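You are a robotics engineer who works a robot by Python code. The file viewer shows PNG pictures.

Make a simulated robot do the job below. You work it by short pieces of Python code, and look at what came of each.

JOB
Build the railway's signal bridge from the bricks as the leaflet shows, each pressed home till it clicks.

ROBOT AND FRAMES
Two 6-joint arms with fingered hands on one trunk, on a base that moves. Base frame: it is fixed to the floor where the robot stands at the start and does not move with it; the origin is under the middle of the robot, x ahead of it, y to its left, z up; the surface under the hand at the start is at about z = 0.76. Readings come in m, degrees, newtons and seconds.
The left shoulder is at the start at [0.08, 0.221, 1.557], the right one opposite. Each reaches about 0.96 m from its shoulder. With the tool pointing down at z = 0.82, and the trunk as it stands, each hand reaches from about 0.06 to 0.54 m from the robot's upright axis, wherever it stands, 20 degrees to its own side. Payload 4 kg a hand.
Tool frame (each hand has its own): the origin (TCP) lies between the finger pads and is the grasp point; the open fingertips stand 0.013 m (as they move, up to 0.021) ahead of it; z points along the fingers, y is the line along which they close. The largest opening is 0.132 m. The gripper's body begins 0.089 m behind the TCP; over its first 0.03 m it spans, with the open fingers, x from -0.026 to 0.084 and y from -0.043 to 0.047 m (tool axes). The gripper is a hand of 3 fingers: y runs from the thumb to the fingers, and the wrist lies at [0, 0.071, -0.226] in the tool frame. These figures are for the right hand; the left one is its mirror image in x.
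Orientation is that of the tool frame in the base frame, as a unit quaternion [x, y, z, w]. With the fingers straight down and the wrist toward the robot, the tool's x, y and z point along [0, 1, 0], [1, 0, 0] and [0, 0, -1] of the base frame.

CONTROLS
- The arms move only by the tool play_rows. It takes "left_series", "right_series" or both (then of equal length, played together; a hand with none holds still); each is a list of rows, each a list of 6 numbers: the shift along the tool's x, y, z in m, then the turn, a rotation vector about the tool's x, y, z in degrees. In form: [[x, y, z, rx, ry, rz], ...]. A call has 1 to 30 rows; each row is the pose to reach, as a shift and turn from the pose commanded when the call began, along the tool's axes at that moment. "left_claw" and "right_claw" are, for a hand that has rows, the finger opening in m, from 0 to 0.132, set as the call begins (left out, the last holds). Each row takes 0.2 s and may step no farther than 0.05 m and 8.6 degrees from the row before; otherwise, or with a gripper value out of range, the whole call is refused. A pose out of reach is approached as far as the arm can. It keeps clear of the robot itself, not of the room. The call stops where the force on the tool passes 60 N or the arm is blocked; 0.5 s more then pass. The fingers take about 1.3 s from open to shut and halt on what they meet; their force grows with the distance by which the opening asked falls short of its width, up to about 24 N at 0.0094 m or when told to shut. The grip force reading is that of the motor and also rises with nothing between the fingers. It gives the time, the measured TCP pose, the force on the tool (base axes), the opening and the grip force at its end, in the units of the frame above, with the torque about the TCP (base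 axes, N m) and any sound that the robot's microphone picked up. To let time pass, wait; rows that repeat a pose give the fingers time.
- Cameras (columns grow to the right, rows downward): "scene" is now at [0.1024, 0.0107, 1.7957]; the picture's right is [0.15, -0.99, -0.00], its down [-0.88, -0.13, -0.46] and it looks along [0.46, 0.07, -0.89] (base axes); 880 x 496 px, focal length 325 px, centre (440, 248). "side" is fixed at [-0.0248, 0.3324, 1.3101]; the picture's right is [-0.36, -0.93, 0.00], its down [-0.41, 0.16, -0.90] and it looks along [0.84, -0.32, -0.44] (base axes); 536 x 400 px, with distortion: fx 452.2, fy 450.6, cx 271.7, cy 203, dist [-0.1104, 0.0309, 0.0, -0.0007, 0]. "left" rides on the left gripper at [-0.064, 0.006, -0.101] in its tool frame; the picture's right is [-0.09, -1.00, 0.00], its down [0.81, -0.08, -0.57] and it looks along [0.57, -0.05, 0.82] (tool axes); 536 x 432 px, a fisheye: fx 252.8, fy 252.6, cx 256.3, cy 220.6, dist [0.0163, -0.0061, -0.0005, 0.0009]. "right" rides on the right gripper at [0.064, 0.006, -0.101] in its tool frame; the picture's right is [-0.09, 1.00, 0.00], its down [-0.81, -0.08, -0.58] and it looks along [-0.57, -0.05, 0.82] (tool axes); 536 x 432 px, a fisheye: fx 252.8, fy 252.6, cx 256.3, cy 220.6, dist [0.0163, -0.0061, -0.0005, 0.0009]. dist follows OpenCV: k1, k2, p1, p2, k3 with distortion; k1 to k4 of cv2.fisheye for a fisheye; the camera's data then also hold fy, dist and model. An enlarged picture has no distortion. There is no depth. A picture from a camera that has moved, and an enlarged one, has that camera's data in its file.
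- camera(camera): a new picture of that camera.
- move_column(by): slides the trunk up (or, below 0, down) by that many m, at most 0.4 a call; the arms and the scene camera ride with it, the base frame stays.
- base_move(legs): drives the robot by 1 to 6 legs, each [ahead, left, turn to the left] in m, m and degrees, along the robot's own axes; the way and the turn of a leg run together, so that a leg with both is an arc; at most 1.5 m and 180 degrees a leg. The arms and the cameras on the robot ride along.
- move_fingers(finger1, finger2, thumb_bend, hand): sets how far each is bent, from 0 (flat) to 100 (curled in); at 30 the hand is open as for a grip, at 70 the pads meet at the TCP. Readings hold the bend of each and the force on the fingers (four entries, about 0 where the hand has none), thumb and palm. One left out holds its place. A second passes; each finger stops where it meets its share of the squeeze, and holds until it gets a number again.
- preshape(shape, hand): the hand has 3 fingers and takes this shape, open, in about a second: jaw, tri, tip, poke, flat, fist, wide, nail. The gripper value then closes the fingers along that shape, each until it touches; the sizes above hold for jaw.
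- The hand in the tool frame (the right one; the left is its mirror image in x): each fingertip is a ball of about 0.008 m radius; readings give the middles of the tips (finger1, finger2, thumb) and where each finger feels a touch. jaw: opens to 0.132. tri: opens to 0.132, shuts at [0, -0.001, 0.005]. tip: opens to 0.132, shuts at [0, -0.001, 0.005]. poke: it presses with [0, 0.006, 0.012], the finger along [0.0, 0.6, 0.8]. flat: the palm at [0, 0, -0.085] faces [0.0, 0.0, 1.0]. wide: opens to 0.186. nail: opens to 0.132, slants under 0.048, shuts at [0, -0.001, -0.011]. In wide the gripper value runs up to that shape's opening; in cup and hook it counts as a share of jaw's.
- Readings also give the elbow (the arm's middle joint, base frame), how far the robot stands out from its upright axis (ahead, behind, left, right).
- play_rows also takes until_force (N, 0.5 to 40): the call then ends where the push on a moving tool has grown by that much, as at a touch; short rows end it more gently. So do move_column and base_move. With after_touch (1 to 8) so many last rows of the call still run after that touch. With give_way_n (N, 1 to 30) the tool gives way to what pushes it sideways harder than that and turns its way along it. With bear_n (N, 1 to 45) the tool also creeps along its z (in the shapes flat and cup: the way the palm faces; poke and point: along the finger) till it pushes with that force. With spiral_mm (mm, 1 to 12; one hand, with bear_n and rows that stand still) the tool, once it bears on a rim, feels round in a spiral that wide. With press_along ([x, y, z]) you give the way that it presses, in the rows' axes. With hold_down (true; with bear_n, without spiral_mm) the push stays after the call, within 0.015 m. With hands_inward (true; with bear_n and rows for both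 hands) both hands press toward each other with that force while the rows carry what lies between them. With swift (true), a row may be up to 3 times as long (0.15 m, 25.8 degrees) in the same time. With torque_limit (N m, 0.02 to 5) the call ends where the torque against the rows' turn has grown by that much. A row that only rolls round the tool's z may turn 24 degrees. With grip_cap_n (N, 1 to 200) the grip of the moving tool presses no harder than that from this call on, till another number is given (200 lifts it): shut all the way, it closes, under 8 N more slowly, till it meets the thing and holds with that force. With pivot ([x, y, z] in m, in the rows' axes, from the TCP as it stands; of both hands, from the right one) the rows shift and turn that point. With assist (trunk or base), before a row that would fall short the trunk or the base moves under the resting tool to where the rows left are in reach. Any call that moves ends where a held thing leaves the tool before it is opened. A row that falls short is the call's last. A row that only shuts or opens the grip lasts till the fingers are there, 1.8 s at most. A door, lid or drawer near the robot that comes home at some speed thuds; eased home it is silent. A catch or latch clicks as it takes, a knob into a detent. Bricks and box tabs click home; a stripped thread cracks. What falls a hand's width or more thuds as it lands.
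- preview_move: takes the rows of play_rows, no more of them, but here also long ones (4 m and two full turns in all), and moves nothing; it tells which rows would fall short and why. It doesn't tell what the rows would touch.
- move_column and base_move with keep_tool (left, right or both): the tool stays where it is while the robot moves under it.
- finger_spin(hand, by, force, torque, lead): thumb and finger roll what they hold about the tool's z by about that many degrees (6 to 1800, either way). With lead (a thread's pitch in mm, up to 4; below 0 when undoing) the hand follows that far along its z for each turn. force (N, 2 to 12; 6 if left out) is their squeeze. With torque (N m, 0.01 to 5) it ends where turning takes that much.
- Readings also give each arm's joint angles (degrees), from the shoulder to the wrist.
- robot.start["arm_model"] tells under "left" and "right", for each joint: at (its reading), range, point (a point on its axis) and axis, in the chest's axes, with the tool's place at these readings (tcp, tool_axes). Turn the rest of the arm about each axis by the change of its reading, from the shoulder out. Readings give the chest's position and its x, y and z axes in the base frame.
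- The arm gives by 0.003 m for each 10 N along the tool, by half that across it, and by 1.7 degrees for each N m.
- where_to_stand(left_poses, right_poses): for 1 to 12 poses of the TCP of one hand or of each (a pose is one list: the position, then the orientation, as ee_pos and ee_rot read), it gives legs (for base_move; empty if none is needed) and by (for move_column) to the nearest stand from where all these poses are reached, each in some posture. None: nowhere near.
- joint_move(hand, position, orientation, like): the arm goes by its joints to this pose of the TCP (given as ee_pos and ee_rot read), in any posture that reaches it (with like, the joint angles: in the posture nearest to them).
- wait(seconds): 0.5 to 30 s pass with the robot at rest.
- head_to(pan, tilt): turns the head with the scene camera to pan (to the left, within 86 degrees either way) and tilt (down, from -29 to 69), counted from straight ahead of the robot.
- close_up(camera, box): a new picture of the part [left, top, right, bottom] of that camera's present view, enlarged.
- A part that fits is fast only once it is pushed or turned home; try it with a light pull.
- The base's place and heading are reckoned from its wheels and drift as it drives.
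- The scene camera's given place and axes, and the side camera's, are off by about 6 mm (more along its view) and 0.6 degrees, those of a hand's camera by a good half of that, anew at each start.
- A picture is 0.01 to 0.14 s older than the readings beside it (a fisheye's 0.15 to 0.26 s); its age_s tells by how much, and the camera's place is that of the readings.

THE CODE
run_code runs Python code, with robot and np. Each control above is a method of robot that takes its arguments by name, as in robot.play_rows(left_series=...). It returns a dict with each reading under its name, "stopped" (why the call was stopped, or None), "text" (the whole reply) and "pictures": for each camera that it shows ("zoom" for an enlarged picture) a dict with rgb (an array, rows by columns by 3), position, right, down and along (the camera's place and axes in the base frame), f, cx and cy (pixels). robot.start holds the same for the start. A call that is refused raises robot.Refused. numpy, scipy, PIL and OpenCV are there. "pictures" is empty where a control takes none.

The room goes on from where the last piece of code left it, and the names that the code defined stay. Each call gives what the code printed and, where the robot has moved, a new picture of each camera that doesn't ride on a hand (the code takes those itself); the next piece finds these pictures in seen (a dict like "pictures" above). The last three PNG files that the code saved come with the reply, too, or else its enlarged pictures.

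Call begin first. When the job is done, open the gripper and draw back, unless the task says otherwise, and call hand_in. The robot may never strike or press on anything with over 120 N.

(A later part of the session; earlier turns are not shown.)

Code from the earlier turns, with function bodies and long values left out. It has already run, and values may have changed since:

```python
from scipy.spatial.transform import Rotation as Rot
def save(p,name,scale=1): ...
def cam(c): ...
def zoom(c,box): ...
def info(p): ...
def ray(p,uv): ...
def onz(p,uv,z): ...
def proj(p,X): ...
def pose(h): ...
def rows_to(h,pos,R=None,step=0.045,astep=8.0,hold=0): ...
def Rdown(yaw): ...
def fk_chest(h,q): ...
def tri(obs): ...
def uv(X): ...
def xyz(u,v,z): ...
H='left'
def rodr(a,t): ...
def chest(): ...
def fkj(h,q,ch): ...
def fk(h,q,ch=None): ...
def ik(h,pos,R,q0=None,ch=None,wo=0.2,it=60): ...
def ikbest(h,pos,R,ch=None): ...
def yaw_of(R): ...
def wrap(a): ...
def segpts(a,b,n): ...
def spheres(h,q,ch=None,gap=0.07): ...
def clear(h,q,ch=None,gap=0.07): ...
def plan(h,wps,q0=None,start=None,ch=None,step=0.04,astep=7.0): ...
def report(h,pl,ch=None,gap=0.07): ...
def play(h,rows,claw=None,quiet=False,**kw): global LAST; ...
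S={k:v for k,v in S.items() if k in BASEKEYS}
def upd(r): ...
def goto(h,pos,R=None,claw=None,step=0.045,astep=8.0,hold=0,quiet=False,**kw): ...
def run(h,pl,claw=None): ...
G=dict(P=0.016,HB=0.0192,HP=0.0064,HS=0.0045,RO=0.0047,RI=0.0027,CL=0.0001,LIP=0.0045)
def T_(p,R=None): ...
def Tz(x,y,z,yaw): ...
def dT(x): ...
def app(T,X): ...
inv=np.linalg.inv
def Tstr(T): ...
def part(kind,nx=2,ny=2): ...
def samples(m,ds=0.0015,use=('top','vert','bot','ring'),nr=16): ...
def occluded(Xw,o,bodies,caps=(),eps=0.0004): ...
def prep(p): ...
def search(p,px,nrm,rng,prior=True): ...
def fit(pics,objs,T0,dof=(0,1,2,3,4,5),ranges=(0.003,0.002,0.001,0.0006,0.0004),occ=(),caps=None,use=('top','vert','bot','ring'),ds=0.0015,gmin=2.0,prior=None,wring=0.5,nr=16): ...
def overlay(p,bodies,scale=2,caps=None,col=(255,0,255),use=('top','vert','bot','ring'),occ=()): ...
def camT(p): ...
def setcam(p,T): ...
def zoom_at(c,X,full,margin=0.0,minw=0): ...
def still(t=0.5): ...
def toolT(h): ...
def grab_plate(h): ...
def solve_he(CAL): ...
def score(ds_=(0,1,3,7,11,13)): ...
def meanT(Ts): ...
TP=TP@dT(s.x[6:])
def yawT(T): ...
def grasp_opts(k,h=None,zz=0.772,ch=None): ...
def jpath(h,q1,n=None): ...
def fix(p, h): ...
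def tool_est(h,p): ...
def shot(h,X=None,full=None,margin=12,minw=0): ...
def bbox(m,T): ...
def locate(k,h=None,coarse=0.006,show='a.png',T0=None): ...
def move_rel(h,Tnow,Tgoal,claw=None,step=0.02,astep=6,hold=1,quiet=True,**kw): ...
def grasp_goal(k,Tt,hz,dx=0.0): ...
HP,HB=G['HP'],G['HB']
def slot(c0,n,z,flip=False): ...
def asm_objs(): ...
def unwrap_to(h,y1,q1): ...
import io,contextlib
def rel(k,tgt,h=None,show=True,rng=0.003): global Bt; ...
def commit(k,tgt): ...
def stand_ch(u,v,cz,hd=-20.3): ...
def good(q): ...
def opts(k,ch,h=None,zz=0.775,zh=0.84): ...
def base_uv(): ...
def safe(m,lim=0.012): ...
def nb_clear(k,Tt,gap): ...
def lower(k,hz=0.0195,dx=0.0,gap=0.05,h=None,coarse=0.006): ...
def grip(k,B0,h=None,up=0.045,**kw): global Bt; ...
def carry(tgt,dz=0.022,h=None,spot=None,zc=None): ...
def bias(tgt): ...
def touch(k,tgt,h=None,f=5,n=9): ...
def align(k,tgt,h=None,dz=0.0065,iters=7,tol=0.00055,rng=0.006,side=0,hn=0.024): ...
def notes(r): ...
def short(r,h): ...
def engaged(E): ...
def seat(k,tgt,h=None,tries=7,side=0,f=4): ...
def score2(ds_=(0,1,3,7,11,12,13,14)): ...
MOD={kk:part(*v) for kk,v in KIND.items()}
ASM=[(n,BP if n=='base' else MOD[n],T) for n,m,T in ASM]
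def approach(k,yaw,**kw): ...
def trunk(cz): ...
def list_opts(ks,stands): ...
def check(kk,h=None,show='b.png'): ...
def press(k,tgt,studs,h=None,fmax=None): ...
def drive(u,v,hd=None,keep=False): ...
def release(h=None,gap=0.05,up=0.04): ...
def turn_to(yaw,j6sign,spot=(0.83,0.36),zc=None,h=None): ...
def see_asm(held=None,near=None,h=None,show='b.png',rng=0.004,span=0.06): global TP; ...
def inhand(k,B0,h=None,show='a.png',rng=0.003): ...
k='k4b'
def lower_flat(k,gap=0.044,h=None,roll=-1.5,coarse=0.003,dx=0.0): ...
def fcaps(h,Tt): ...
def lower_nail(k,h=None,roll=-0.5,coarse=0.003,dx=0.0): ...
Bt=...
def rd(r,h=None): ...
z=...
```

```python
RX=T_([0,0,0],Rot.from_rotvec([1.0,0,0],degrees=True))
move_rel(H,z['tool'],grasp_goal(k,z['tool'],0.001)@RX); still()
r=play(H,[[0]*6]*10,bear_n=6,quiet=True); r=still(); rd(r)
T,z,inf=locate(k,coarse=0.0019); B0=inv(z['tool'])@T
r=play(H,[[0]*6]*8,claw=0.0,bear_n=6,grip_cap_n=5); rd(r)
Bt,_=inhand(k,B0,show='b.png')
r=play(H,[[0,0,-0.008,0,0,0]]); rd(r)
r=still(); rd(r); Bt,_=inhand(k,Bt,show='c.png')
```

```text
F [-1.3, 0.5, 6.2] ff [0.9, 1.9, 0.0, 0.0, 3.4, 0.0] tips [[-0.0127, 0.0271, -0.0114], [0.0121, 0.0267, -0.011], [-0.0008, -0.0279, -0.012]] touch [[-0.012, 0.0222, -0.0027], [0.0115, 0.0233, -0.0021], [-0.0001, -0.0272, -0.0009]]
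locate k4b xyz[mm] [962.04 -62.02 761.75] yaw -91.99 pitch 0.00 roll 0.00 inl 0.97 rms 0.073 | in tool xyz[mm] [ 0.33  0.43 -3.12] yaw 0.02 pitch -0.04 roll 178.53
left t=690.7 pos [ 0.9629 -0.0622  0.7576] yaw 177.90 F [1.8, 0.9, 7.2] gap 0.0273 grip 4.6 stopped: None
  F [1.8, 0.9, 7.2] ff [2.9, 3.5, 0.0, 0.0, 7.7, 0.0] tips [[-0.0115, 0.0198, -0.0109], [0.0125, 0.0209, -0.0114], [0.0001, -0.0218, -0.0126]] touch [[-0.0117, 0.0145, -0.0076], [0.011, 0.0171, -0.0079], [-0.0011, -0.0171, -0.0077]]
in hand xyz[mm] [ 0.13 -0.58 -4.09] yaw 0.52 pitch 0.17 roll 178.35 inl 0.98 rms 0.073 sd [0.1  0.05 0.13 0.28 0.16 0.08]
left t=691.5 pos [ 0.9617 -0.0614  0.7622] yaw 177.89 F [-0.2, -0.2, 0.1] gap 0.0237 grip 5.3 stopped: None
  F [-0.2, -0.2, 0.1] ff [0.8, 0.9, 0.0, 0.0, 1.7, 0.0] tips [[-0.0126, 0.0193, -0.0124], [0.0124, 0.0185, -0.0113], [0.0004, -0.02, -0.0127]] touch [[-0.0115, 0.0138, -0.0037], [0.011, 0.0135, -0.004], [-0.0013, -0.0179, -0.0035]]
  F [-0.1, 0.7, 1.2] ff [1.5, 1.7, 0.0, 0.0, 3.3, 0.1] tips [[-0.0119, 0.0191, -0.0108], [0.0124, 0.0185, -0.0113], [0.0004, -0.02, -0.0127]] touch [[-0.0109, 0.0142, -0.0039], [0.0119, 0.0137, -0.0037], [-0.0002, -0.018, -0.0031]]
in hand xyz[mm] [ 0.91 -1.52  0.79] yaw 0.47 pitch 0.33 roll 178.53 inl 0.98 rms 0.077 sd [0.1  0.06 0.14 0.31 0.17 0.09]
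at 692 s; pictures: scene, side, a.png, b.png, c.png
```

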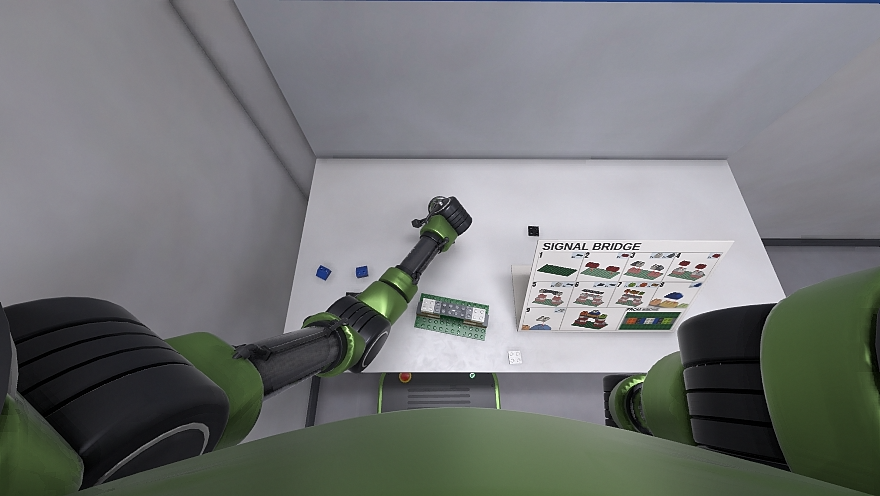

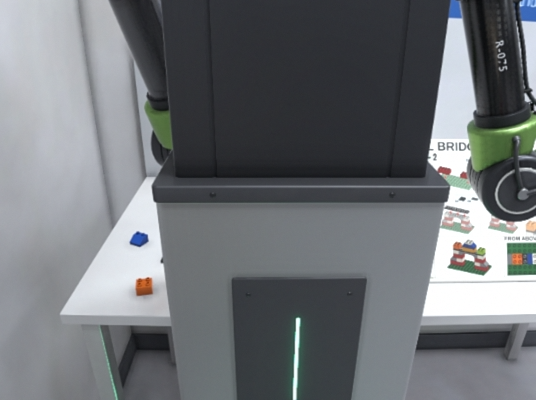

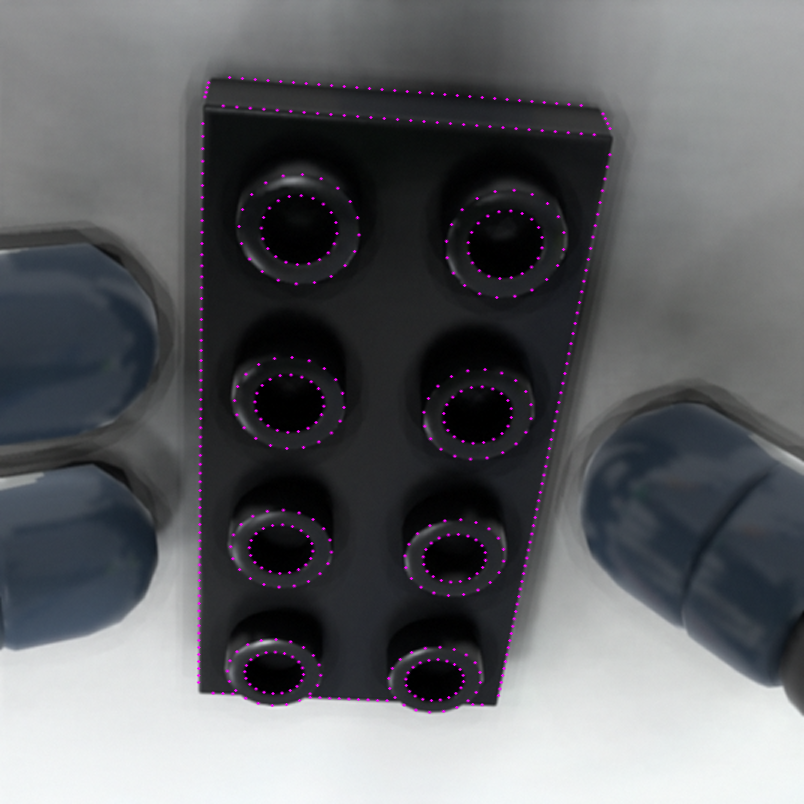

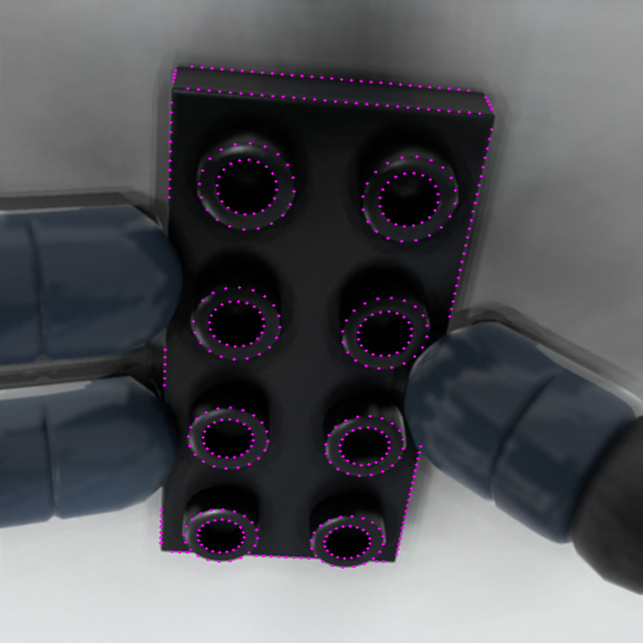

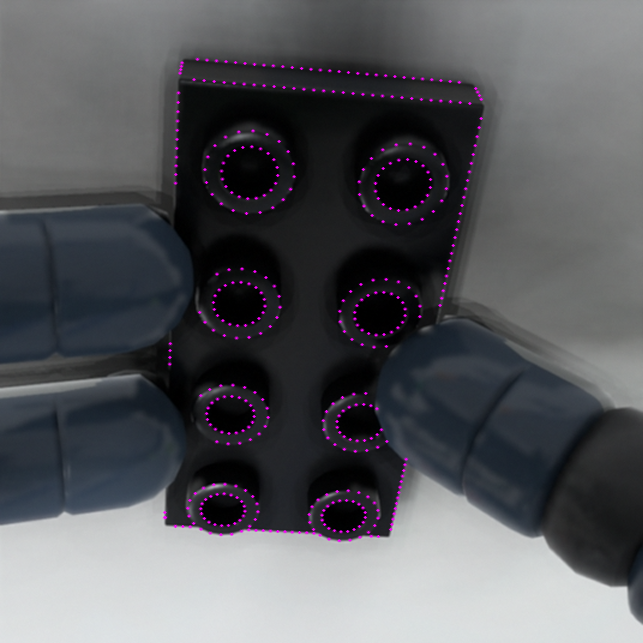

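```python
r=play(H,[[0,0,-0.002,0,0,0],[0,0,-0.004,0,0,0]]); rd(r)
r=still(); rd(r); Bt,_=inhand(k,Bt,show='c.png'); print(Tstr(shot(H)['tool']@Bt))
```

```text
left t=693.0 pos [ 0.9614 -0.0611  0.7635] yaw 177.89 F [-0.3, 0.1, 0.5] gap 0.0224 grip 4.9 stopped: None
  F [-0.3, 0.1, 0.5] ff [1.9, 1.2, 0.0, 0.0, 3.3, 0.1] tips [[-0.0119, 0.0191, -0.0108], [0.0124, 0.0185, -0.0113], [0.0004, -0.02, -0.0127]] touch [[-0.011, 0.0145, -0.004], [0.0112, 0.0139, -0.0041], [-0.0009, -0.0182, -0.0026]]
  F [-0.1, -0.3, -0.4] ff [2.1, 1.3, 0.1, 0.0, 3.3, 0.0] tips [[-0.0119, 0.0191, -0.0108], [0.0124, 0.0185, -0.0113], [0.0004, -0.02, -0.0127]] touch [[-0.0113, 0.0147, -0.0039], [0.0127, 0.0142, -0.0036], [-0.0013, -0.0172, -0.0033]]
in hand xyz[mm] [ 0.98 -1.51  1.03] yaw 0.51 pitch 0.32 roll 178.44 inl 0.98 rms 0.077 sd [0.1  0.06 0.13 0.31 0.17 0.09]
xyz[mm] [964.1  -62.46 763.5 ] yaw -92.61 pitch -0.24 roll -0.22
at 693 s; pictures: scene, side, c.png
```

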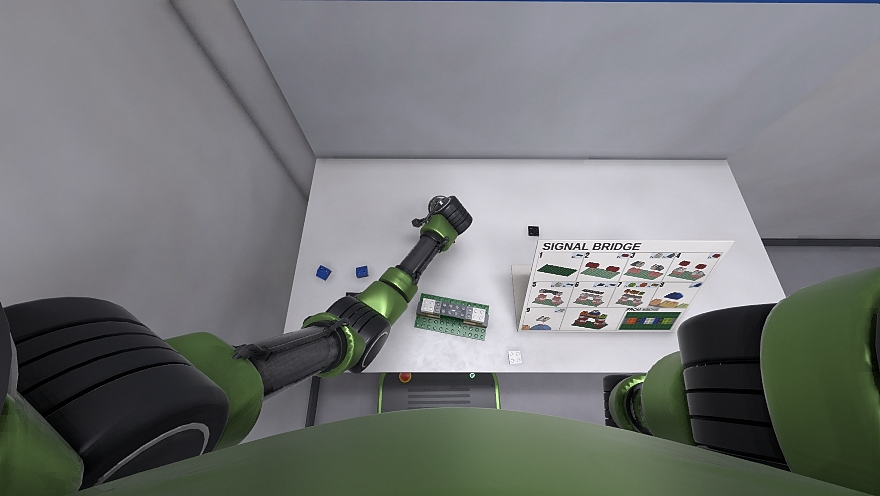

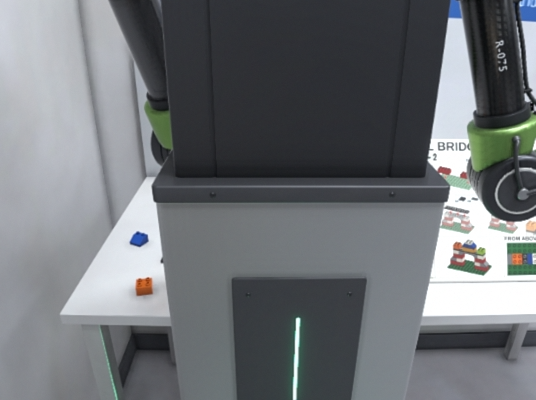

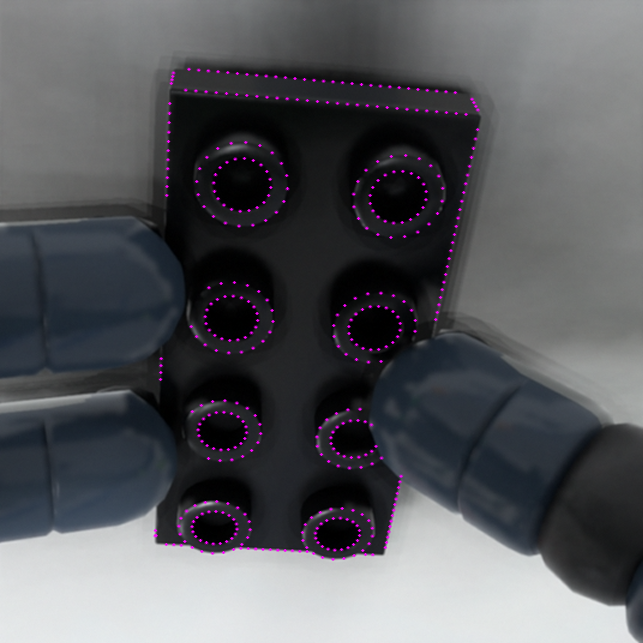

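```python
r=play(H,[[0,0,-0.002,0,0,0],[0,0,-0.004,0,0,0]]); r=still(10); Bt,_=inhand(k,Bt,show=None); print(Tstr(shot(H)['tool']@Bt))
r=play(H,[[0,0.02,0,0,0,0],[0,0.0,0,0,0,-7],[0,0.02,0,0,0,0],[0,0,0,0,0,7],[0,0,0,0,0,0]]); r=still(10); rd(r); Bt,_=inhand(k,Bt,show='c.png'); print(Tstr(shot(H)['tool']@Bt))
```

```text
left t=694.9 pos [ 0.9611 -0.0634  0.7706] yaw 177.89 F [0.6, 0.4, 0.1] gap 0.0224 grip 5.0 stopped: None
in hand xyz[mm] [ 1.02 -1.53  1.06] yaw 0.53 pitch 0.33 roll 178.47 inl 0.97 rms 0.076 sd [0.1  0.06 0.14 0.31 0.17 0.09]
xyz[mm] [962.61 -63.47 769.99] yaw -92.63 pitch -0.35 roll -0.19
left t=706.6 pos [ 0.9626 -0.0631  0.7716] yaw 177.89 F [-0.2, -0.2, -0.3] gap 0.0221 grip 5.3 stopped: None
  F [-0.4, 1.2, 0.2] ff [1.9, 2.0, 0.1, 0.1, 3.7, 0.0] tips [[-0.0119, 0.0191, -0.0108], [0.0125, 0.0186, -0.0112], [-0.0002, -0.0197, -0.0124]] touch [[-0.0117, 0.0137, -0.0029], [0.0116, 0.014, -0.0027], [-0.0006, -0.0177, -0.0032]]
in hand xyz[mm] [ 0.98 -1.52  1.26] yaw 0.53 pitch -0.18 roll 178.57 inl 0.97 rms 0.076 sd [0.1  0.06 0.14 0.31 0.17 0.09]
xyz[mm] [964.89 -64.44 768.97] yaw -92.54 pitch 0.10 roll -0.03
at 717 s; pictures: scene, side, c.png
```

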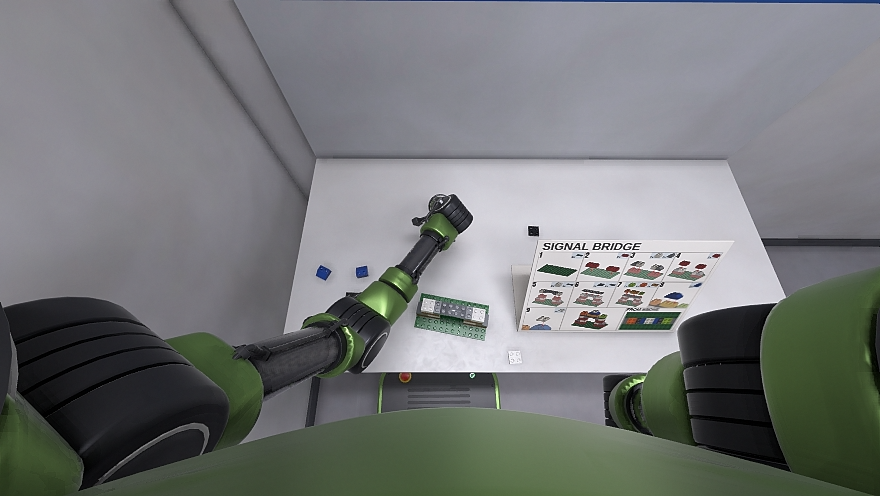

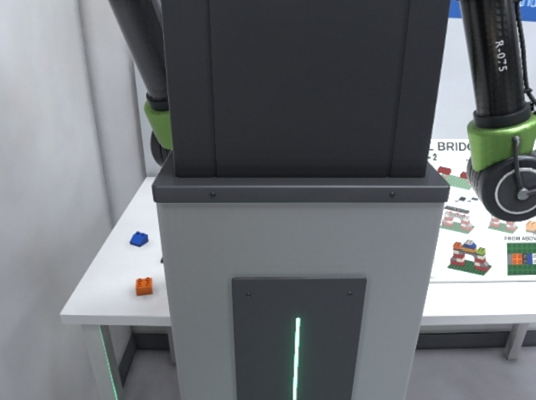

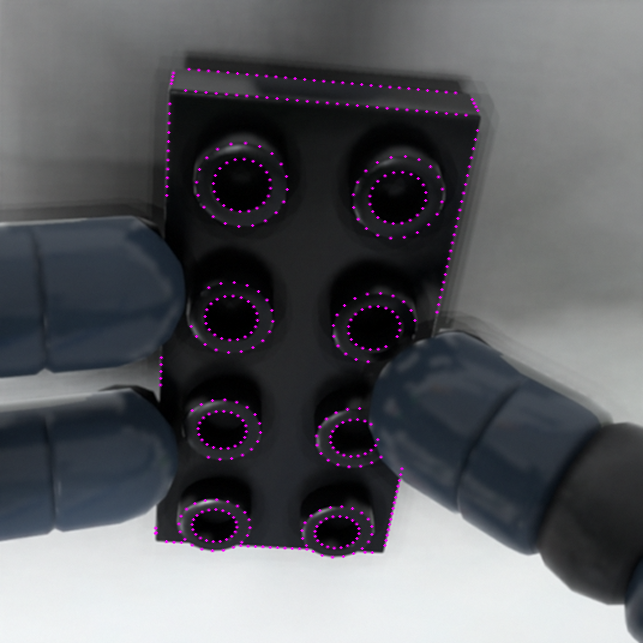

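```python
L4=HP+4*HB
def slow(h,wps,last=None,step=0.012,astep=2.5):
    pl=plan(h,wps,step=step,astep=astep); m=report(h,pl,gap=0.06)
    # keep the present small lean of the tool all the way
    lean=Rdown(yaw_of(pose(h)[1])).inv()*pose(h)[1]
    pl=[(p,R*lean if e<2e-4 else R,q,e) for p,R,q,e in pl]
    return pl,m
tgt=slot(1,4,L4)
goal=TP@tgt@T_([0,0,0.022])@inv(Bt); y1=yaw_of(Rot.from_matrix(goal[:3,:3])); dy=wrap(y1-yaw_of(pose(H)[1])); w=uv(goal[:3,3]); print(w,dy)
pl,m=slow(H,[(xyz(0.92,0.29,0.785),0),(xyz(0.80,w[1],0.785),dy),(xyz(0.80,w[1],goal[2,3]+0.005),0)])
run(H,pl); still(); Bt,_=inhand(k,Bt,show=None)
pl,m=slow(H,[(goal[:3,3],0)]); run(H,pl); still()
Tt,E,q=rel(k,tgt,rng=0.006)
```

```text
[0.6708 0.3008 0.8689] -28.6673720114309
plan n=22 tilt 0 dqmax 3 end err 0.0000 q [-36, -6, 0, 110, -17, -67, -154] {'leaf': (0.136, 'fore'), 'wall': (0.268, 'upper'), 'back': (0.214, 'wrist'), 'struct': (0.054, 'finger'), 'table': (0.003, 'finger')}
left t=721.5 pos [ 0.8548 -0.0072  0.8718] yaw 149.59 F [0.2, 0.0, -0.7] gap 0.0221 grip 5.4 stopped: None
in hand xyz[mm] [ 0.97 -1.47  1.31] yaw 0.46 pitch -0.19 roll 178.43 inl 0.96 rms 0.087 sd [0.1  0.06 0.14 0.32 0.17 0.09]
plan n=11 tilt 0 dqmax 2 end err 0.0000 q [-53, -21, 0, 122, -27, -71, -135] {'leaf': (0.165, 'wrist'), 'wall': (0.193, 'upper'), 'back': (0.346, 'finger'), 'struct': (0.006, 'finger'), 'table': (0.094, 'finger')}
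left t=724.6 pos [0.731  0.0429 0.8724] yaw 149.59 F [0.1, 0.8, 0.7] gap 0.0221 grip 4.7 stopped: None
held vs slot xyz[mm] [ 0.12 -2.62 25.39] yaw 0.51 pitch -0.04 roll -0.09 | in hand [ 0.94 -1.48  1.25] inl 0.96 0.7
at 725 s; pictures: scene, side, a.png, b.png
```

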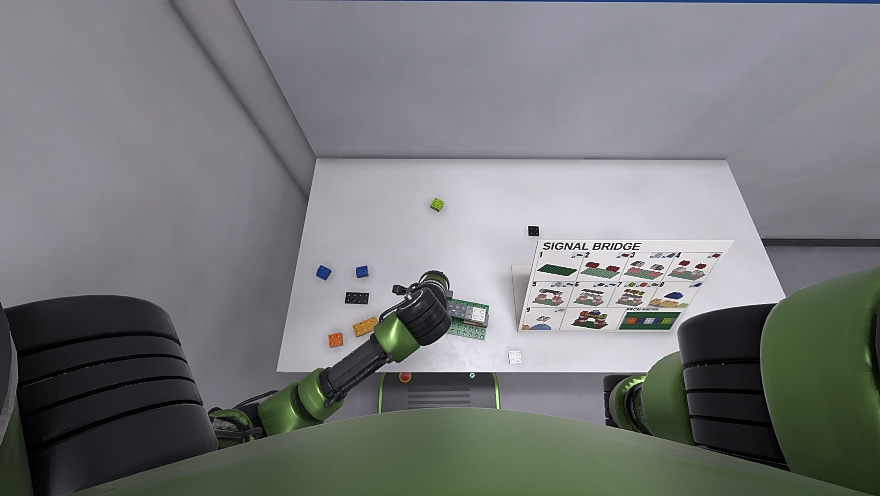

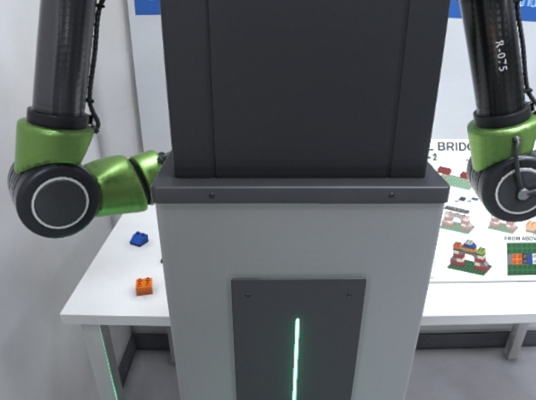

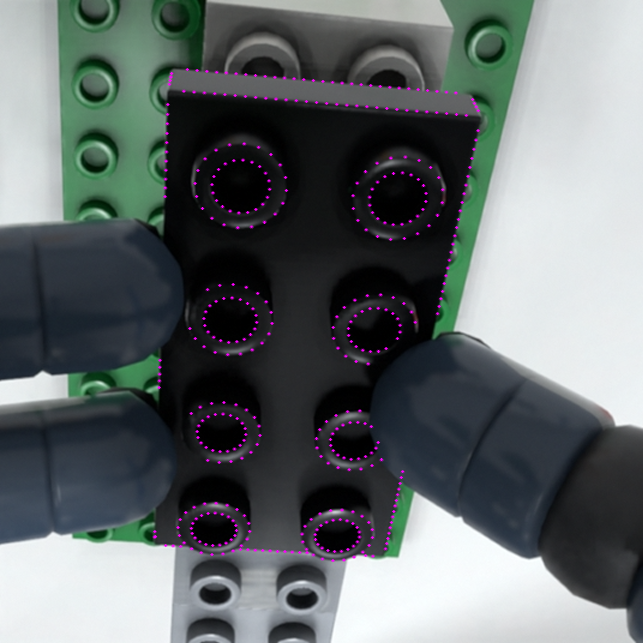

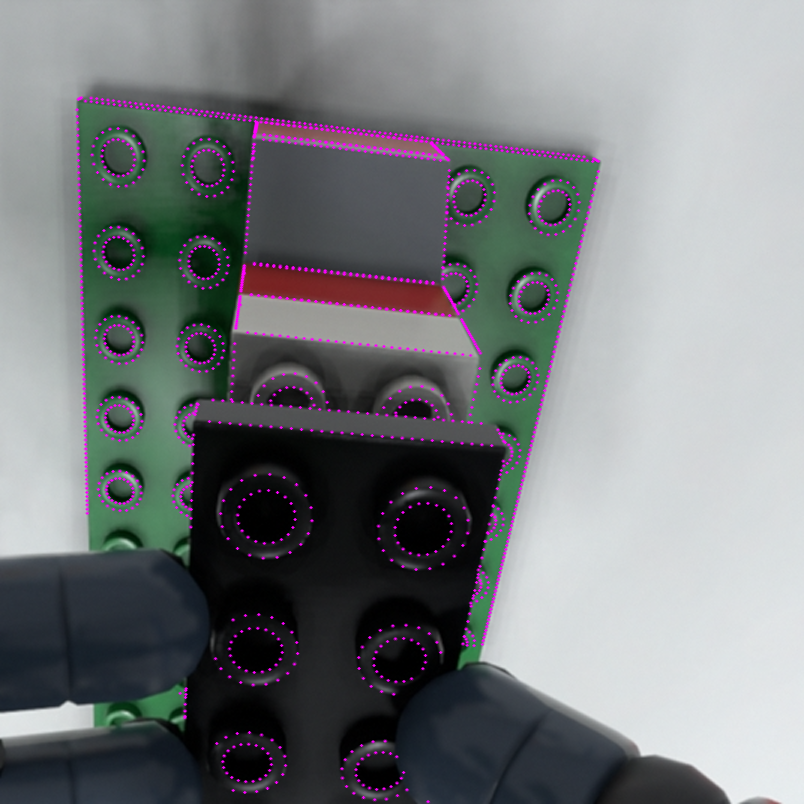

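```python
E=align(k,tgt,tol=0.0007,iters=6)
ok=seat(k,tgt,f=3,tries=4); print(ok); rd(still())
```

```text
held vs slot xyz[mm] [ 0.11 -2.63 25.39] yaw 0.50 pitch -0.04 roll -0.11 | in hand [ 0.94 -1.48  1.25] inl 0.95 0.69
held vs slot xyz[mm] [0.62 0.1  9.73] yaw -0.03 pitch 0.02 roll -0.30 | in hand [ 0.92 -1.47  1.22] inl 0.96 0.69
held vs slot xyz[mm] [-0.48  0.05  6.38] yaw 0.01 pitch 0.00 roll -0.19 | in hand [ 0.93 -1.47  1.23] inl 0.96 0.68
held vs slot xyz[mm] [0.31 0.57 6.  ] yaw 0.02 pitch -0.07 roll -0.16 | in hand [ 0.93 -1.46  1.22] inl 0.96 0.67
held vs slot xyz[mm] [0.32 0.57 6.  ] yaw 0.02 pitch -0.07 roll -0.14 | in hand [ 0.93 -1.46  1.23] inl 0.96 0.68
left t=731.1 pos [0.7339 0.0407 0.8495] yaw 149.18 F [-0.3, -0.3, -0.3] gap 0.0223 grip 5.2 stopped: stopped in row 8 (force)
held vs slot xyz[mm] [ 0.3  -0.28  3.21] yaw 0.07 pitch -0.59 roll 1.37 | in hand [ 0.97 -0.83  1.04] inl 0.96 0.69
True
  F [-0.6, -0.6, 0.0] ff [2.1, 2.5, 0.0, 0.1, 3.8, 0.1] tips [[-0.0117, 0.0192, -0.0099], [0.0122, 0.0184, -0.0098], [0.0009, -0.0194, -0.0134]] touch [[-0.0122, 0.0134, -0.0037], [0.0115, 0.0143, -0.0034], [0.0007, -0.0164, -0.0022]]
at 732 s; pictures: scene, side, a.png, b.png
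```

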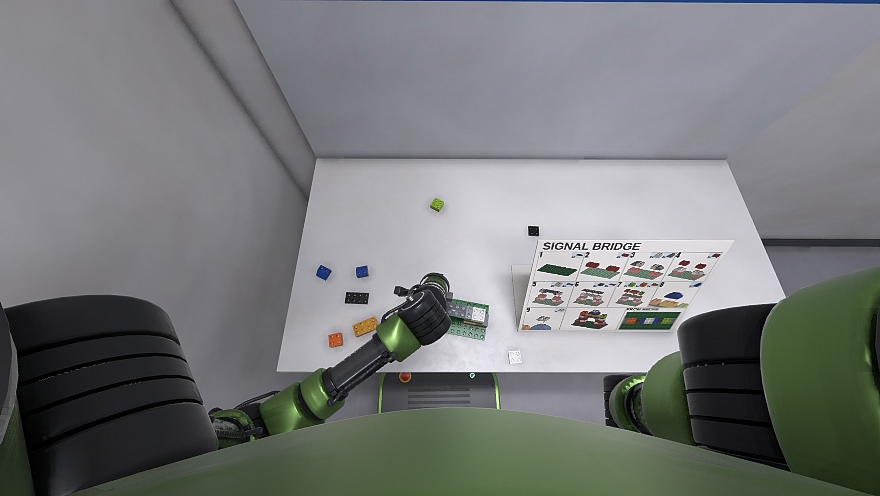

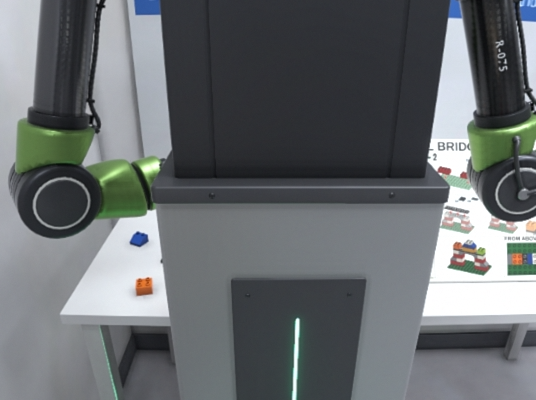

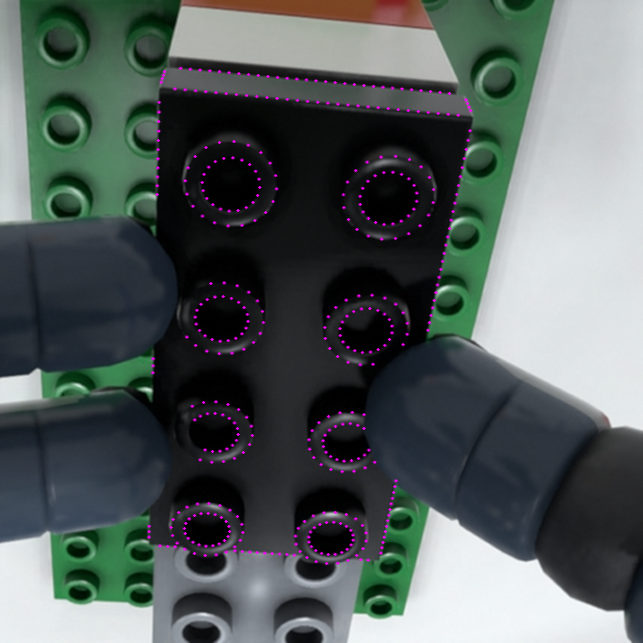

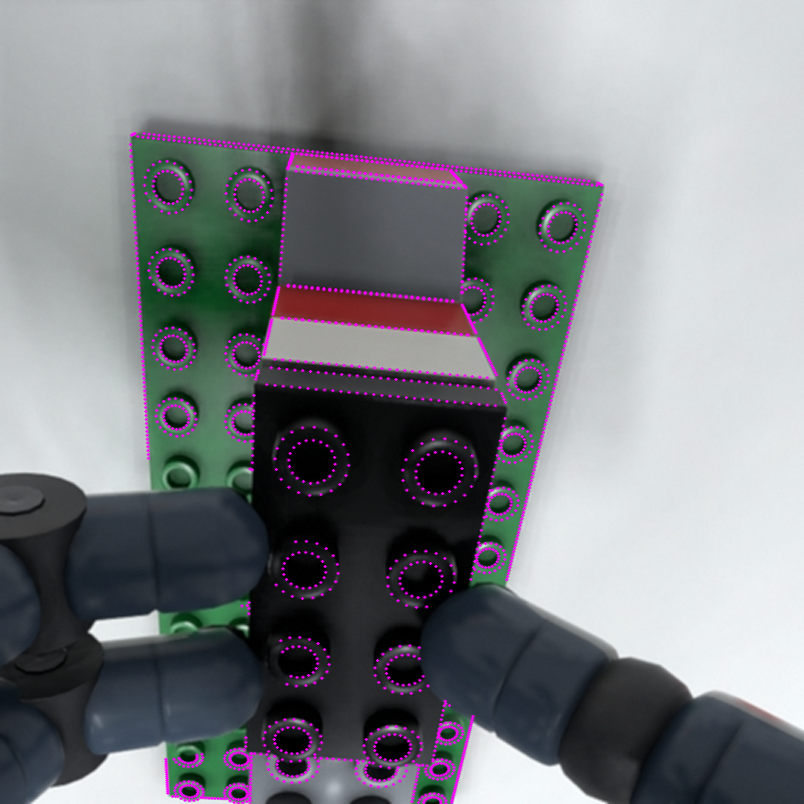

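```python
r=play(H,[[0,0,0.001*i,0,0,0] for i in range(1,9)],until_force=12); r=still(); rd(r); Tt,E,q=rel(k,tgt)
def let_go_nail(h=None):
    h=h or H
    F=S[h+'_ft_force'][2]
    if F>3: play(h,[[0,0,-(F-1.5)*0.0004,0,0,0]]*2,quiet=True)
    play(h,[[0]*6]*3,claw=0.042,quiet=True)
    play(h,[[0,0,-0.01,0,0,0],[0,0,-0.03,0,0,0],[0,0,-0.05,0,0,0]],quiet=True); still()
    upd(robot.preshape(shape='jaw',hand=h)); still()
def piece_state(k,tgt,guess=0.0015,h=None,show='a.png'):
    h=h or H; m=MOD[k]
    with contextlib.redirect_stdout(io.StringIO()): Tt,i2=see_asm((m,inv(shot(h)['tool'])@TP@tgt@T_([0,0,guess])),tgt[:3,3],h,show=None)
    full=shot(h); z=shot(h,bbox(m,TP@tgt),full,14); best=None
    for g in(guess,0,0.003):
        T,inf=fit(z,m,TP@tgt@T_([0,0,g]),ranges=(0.0012,0.001,0.0006,0.0004,0.0004),ds=0.001,nr=24,occ=[(mm,TP@T2) for n,mm,T2 in ASM if n not in(k,'base')])
        if best is None or inf['inl']-inf['rms']>best[1]['inl']-best[1]['rms']: best=(T,inf)
    T,inf=best; E=inv(TP@tgt)@T; print('piece',k,Tstr(E),inf['inl'],i2['inl'])
    if show: save(overlay(z,[(m,T)],1.2),show)
    return Tt,E
let_go_nail(); Tt,E=piece_state(k,tgt)
```

```text
left t=734.5 pos [0.733  0.0404 0.8483] yaw 149.08 F [-0.6, -0.2, 2.9] gap 0.0223 grip 5.4 stopped: stopped in row 8 (force)
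  F [0.3, -0.8, 2.3] ff [2.3, 3.3, 0.0, 0.0, 6.4, 0.0] tips [[-0.0115, 0.0205, -0.0109], [0.0123, 0.019, -0.0108], [0.0009, -0.0194, -0.0134]] touch [[-0.0117, 0.0143, -0.0041], [0.0105, 0.0142, -0.0038], [0.0035, -0.0171, -0.0026]]
held vs slot xyz[mm] [ 0.46 -0.3   2.98] yaw 0.12 pitch -0.33 roll 0.17 | in hand [ 0.91 -1.16  0.46] inl 0.94 0.67
piece k4b xyz[mm] [ 0.18 -0.34  3.35] yaw 0.01 pitch -0.21 roll 0.11 0.93 0.69
at 740 s; pictures: scene, side, b.png, a.png
```

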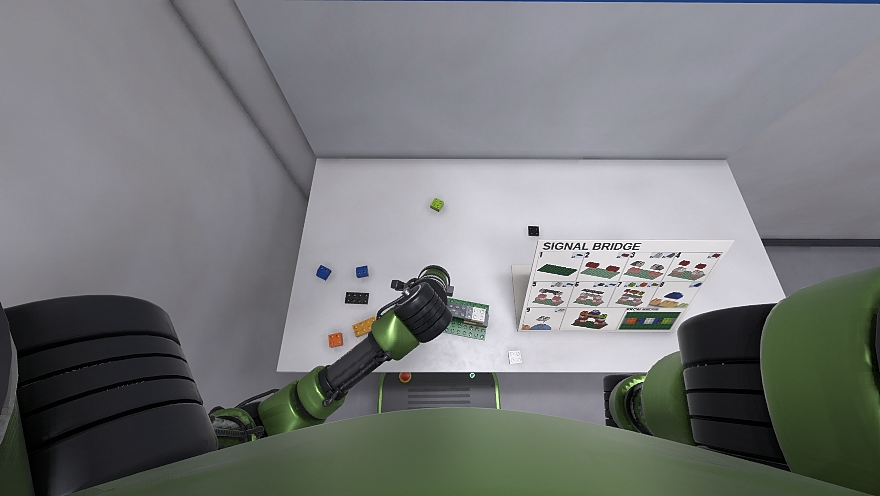

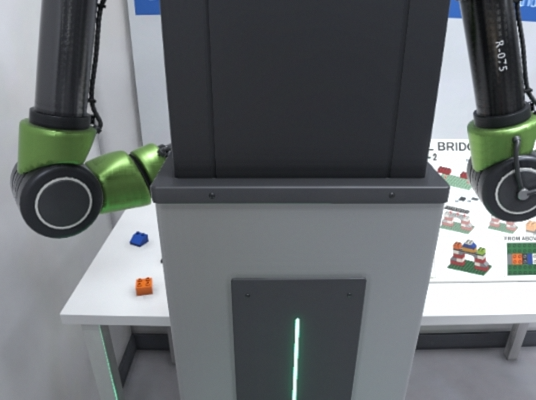

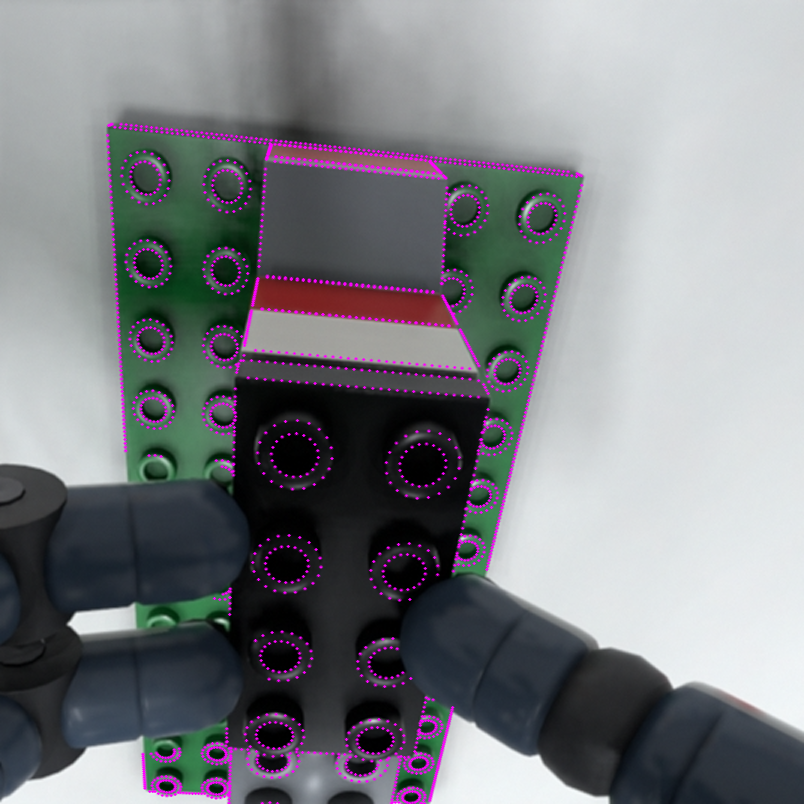

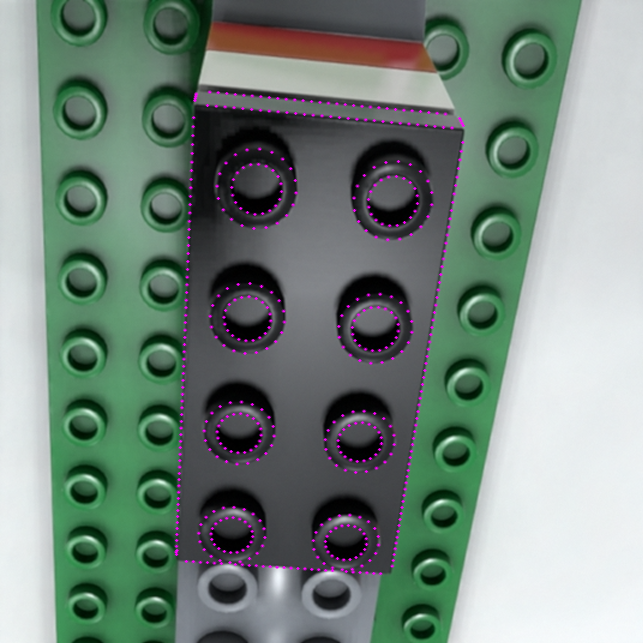

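```python
def top_press(k,tgt,Tt,studs,h=None,dx=0.0,dy=0.0,fmax=None,proud=0.0033):
    h=h or H; fmax=fmax or min(44,4.5*studs+6); m=MOD[k]
    c0=app(TP,(tgt[:3,3]+[dx,dy,proud+m['h']+G['HS']+0.0135+0.005])[None])[0]; R=Rdown(yawT(TP)-90)
    goal=T_(c0,R); hi=goal.copy(); hi[2,3]=max(Tt[2,3],c0[2])
    move_rel(h,Tt,hi,claw=0.002,grip_cap_n=200,hold=3); still()
    with contextlib.redirect_stdout(io.StringIO()): Tt,_=see_asm((m,inv(shot(h)['tool'])@TP@tgt@T_([0,0,proud])),None,h,show=None)
    c0=app(TP,(tgt[:3,3]+[dx,dy,proud+m['h']+G['HS']+0.0135+0.005])[None])[0]
    move_rel(h,Tt,T_(c0,R),until_force=4); still()
    r=play(h,[[0,0,0.001*i,0,0,0] for i in range(1,12)],until_force=4); c='click' in r['text']; r=still(); rd(r)
    r=play(h,[[0,0,0.001*i,0,0,0] for i in range(1,int(3+0.9*studs)+1)],until_force=fmax); c|='click' in r['text']; rd(r)
    for i in range(9):
        if c or r['stopped'] or r[h+'_ft_force'][2]>fmax: break
        r=play(h,[[0,0,0.001*j,0,0,0] for j in(1,2,2)],until_force=12); c='click' in r['text']
    rd(r); r=still(); c|='click' in r['text']; print('CLICK' if c else 'no click')
    F=r[h+'_ft_force'][2]; d=max(0,F)*0.00035
    play(h,[[0,0,-d/2,0,0,0],[0,0,-d,0,0,0],[0,0,-d-0.006,0,0,0],[0,0,-d-0.02,0,0,0]],quiet=True)
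    play(h,[[0]*6]*2,claw=0.05,quiet=True); still()
    return c
c=top_press(k,tgt,Tt,8); Tt,E=piece_state(k,tgt,0)
```

```text
left t=748.3 pos [0.7342 0.0399 0.8681] yaw 149.08 F [0.2, 0.3, 3.5] gap 0.0001 grip 23.3 stopped: None
  F [1.1, -1.2, 3.3] ff [0.0, 0.1, 0.1, 0.0, 0.1, 0.1] tips [[-0.0129, 0.0021, 0.004], [0.0123, 0.0022, 0.0037], [0.0007, -0.0002, 0.0006]] touch None
Traceback (most recent call last):
  File "code93", line 20, in <module>
    c=top_press(k,tgt,Tt,8); Tt,E=piece_state(k,tgt,0)
  File "code93", line 11, in top_press
    r=play(h,[[0,0,0.001*i,0,0,0] for i in range(1,int(3+0.9*studs)+1)],until_force=fmax); c|='click' in r['text']; rd(r)
  File "code17", line 67, in play
    r=robot.play_rows(**a,**kw)
Refused: 42.0 is not a number from 0.5 to 40
at 749 s; pictures: scene, side, 1553_zoom.png
```

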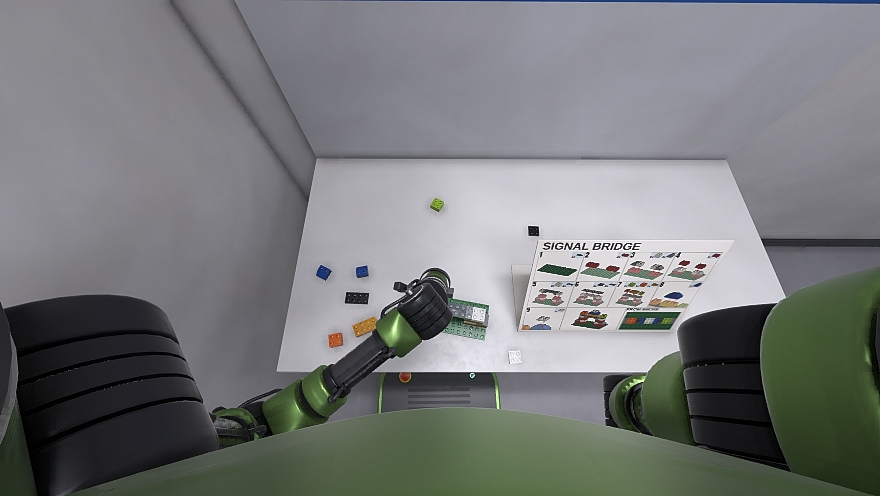

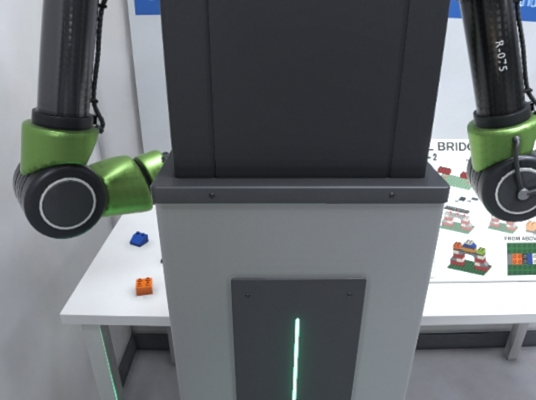

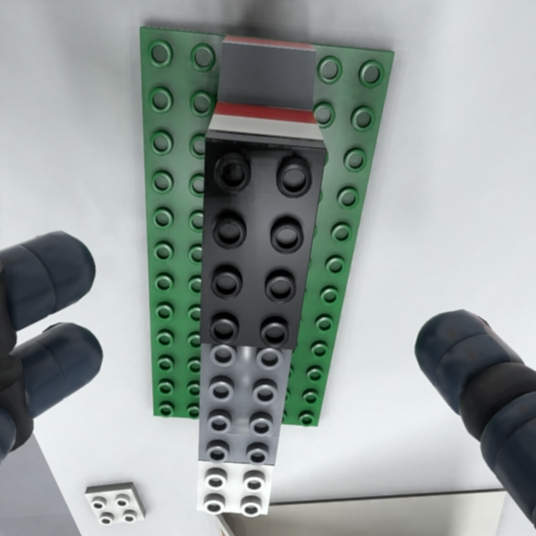

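```python
import inspect
def push_home(studs,h=None,fmax=38):
    h=h or H
    r=still(); rd(r); print(r[h+'_ee_pos']); c=False
    r=play(h,[[0,0,0.001*i,0,0,0] for i in range(1,int(3+0.9*studs)+1)],until_force=min(40,fmax)); c|='click' in r['text']; rd(r)
    for i in range(9):
        if c or r['stopped'] or r[h+'_ft_force'][2]>fmax: break
        r=play(h,[[0,0,0.001*j,0,0,0] for j in(1,2,2)],until_force=12); c='click' in r['text']
    rd(r); r=still(); c|='click' in r['text']; print('CLICK' if c else 'no click',r[h+'_ft_force'],r[h+'_ee_pos'])
    return c
c=push_home(8)
save(shot(H)['rgb'],'a.png')
```

```text
F [0.8, 0.1, 2.5] ff [0.1, 0.0, 0.0, 0.0, 0.1, 0.0] tips [[-0.0129, 0.0021, 0.004], [0.0123, 0.0022, 0.0037], [0.0007, -0.0002, 0.0006]] touch None
[0.734, 0.04, 0.868]
left t=751.8 pos [0.7349 0.0386 0.8651] yaw 148.98 F [2.7, 4.1, 21.2] gap 0.0001 grip 5.0 stopped: None
  F [2.7, 4.1, 21.2] ff [0.1, 0.0, 0.0, 0.1, 0.0, 0.0] tips [[-0.0122, 0.0014, 0.0026], [0.0118, 0.0018, 0.0027], [0.0007, -0.0002, 0.0006]] touch None
left t=753.0 pos [0.7356 0.0391 0.8646] yaw 149.08 F [1.8, 1.0, 23.9] gap 0.0001 grip 10.3 stopped: None
left t=754.2 pos [0.7354 0.0384 0.8637] yaw 148.98 F [0.8, 2.7, 25.0] gap 0.0001 grip 9.2 stopped: None
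   >> heard: click
  F [0.8, 2.7, 25.0] ff [0.1, 0.0, 0.0, 0.0, 0.0, 0.0] tips [[-0.012, 0.0014, 0.0029], [0.0118, 0.0018, 0.0027], [0.0007, -0.0002, 0.0006]] touch None
CLICK [1.7, 2.3, 24.3] [0.7355, 0.0384, 0.8639]
at 755 s; pictures: scene, side, a.png
```

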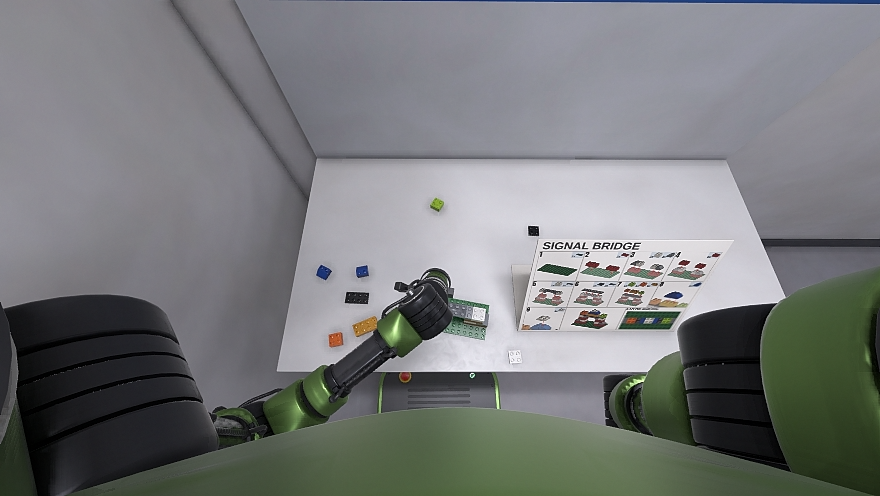

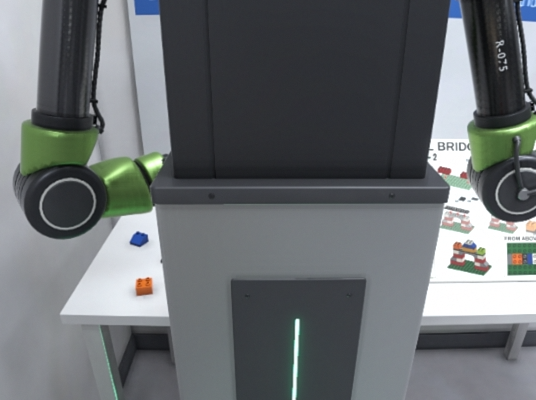

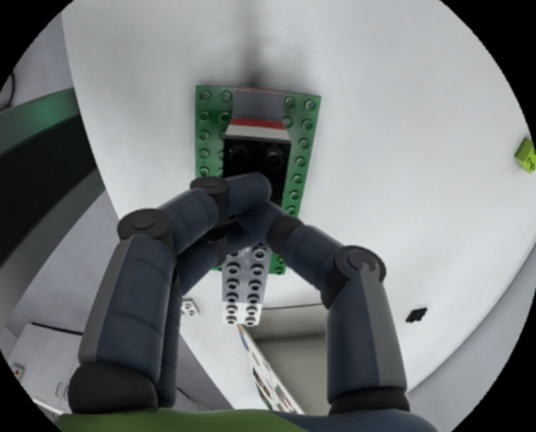

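```python
def back_off(h=None):
    h=h or H
    F=S[h+'_ft_force'][2]; d=max(0,F)*0.00035
    play(h,[[0,0,-d/2,0,0,0],[0,0,-d,0,0,0],[0,0,-d-0.006,0,0,0],[0,0,-d-0.02,0,0,0]],quiet=True)
    play(h,[[0]*6]*2,claw=0.05,quiet=True); still()
back_off()
Tt,E=piece_state(k,tgt,0)
print(Tstr(TP))
```

```text
piece k4b xyz[mm] [ 0.22 -0.4   0.13] yaw 0.09 pitch -0.31 roll 0.56 0.94 0.67
xyz[mm] [710.5   -1.27 761.42] yaw -121.17 pitch 0.07 roll -0.08
at 758 s; pictures: scene, side, a.png
```

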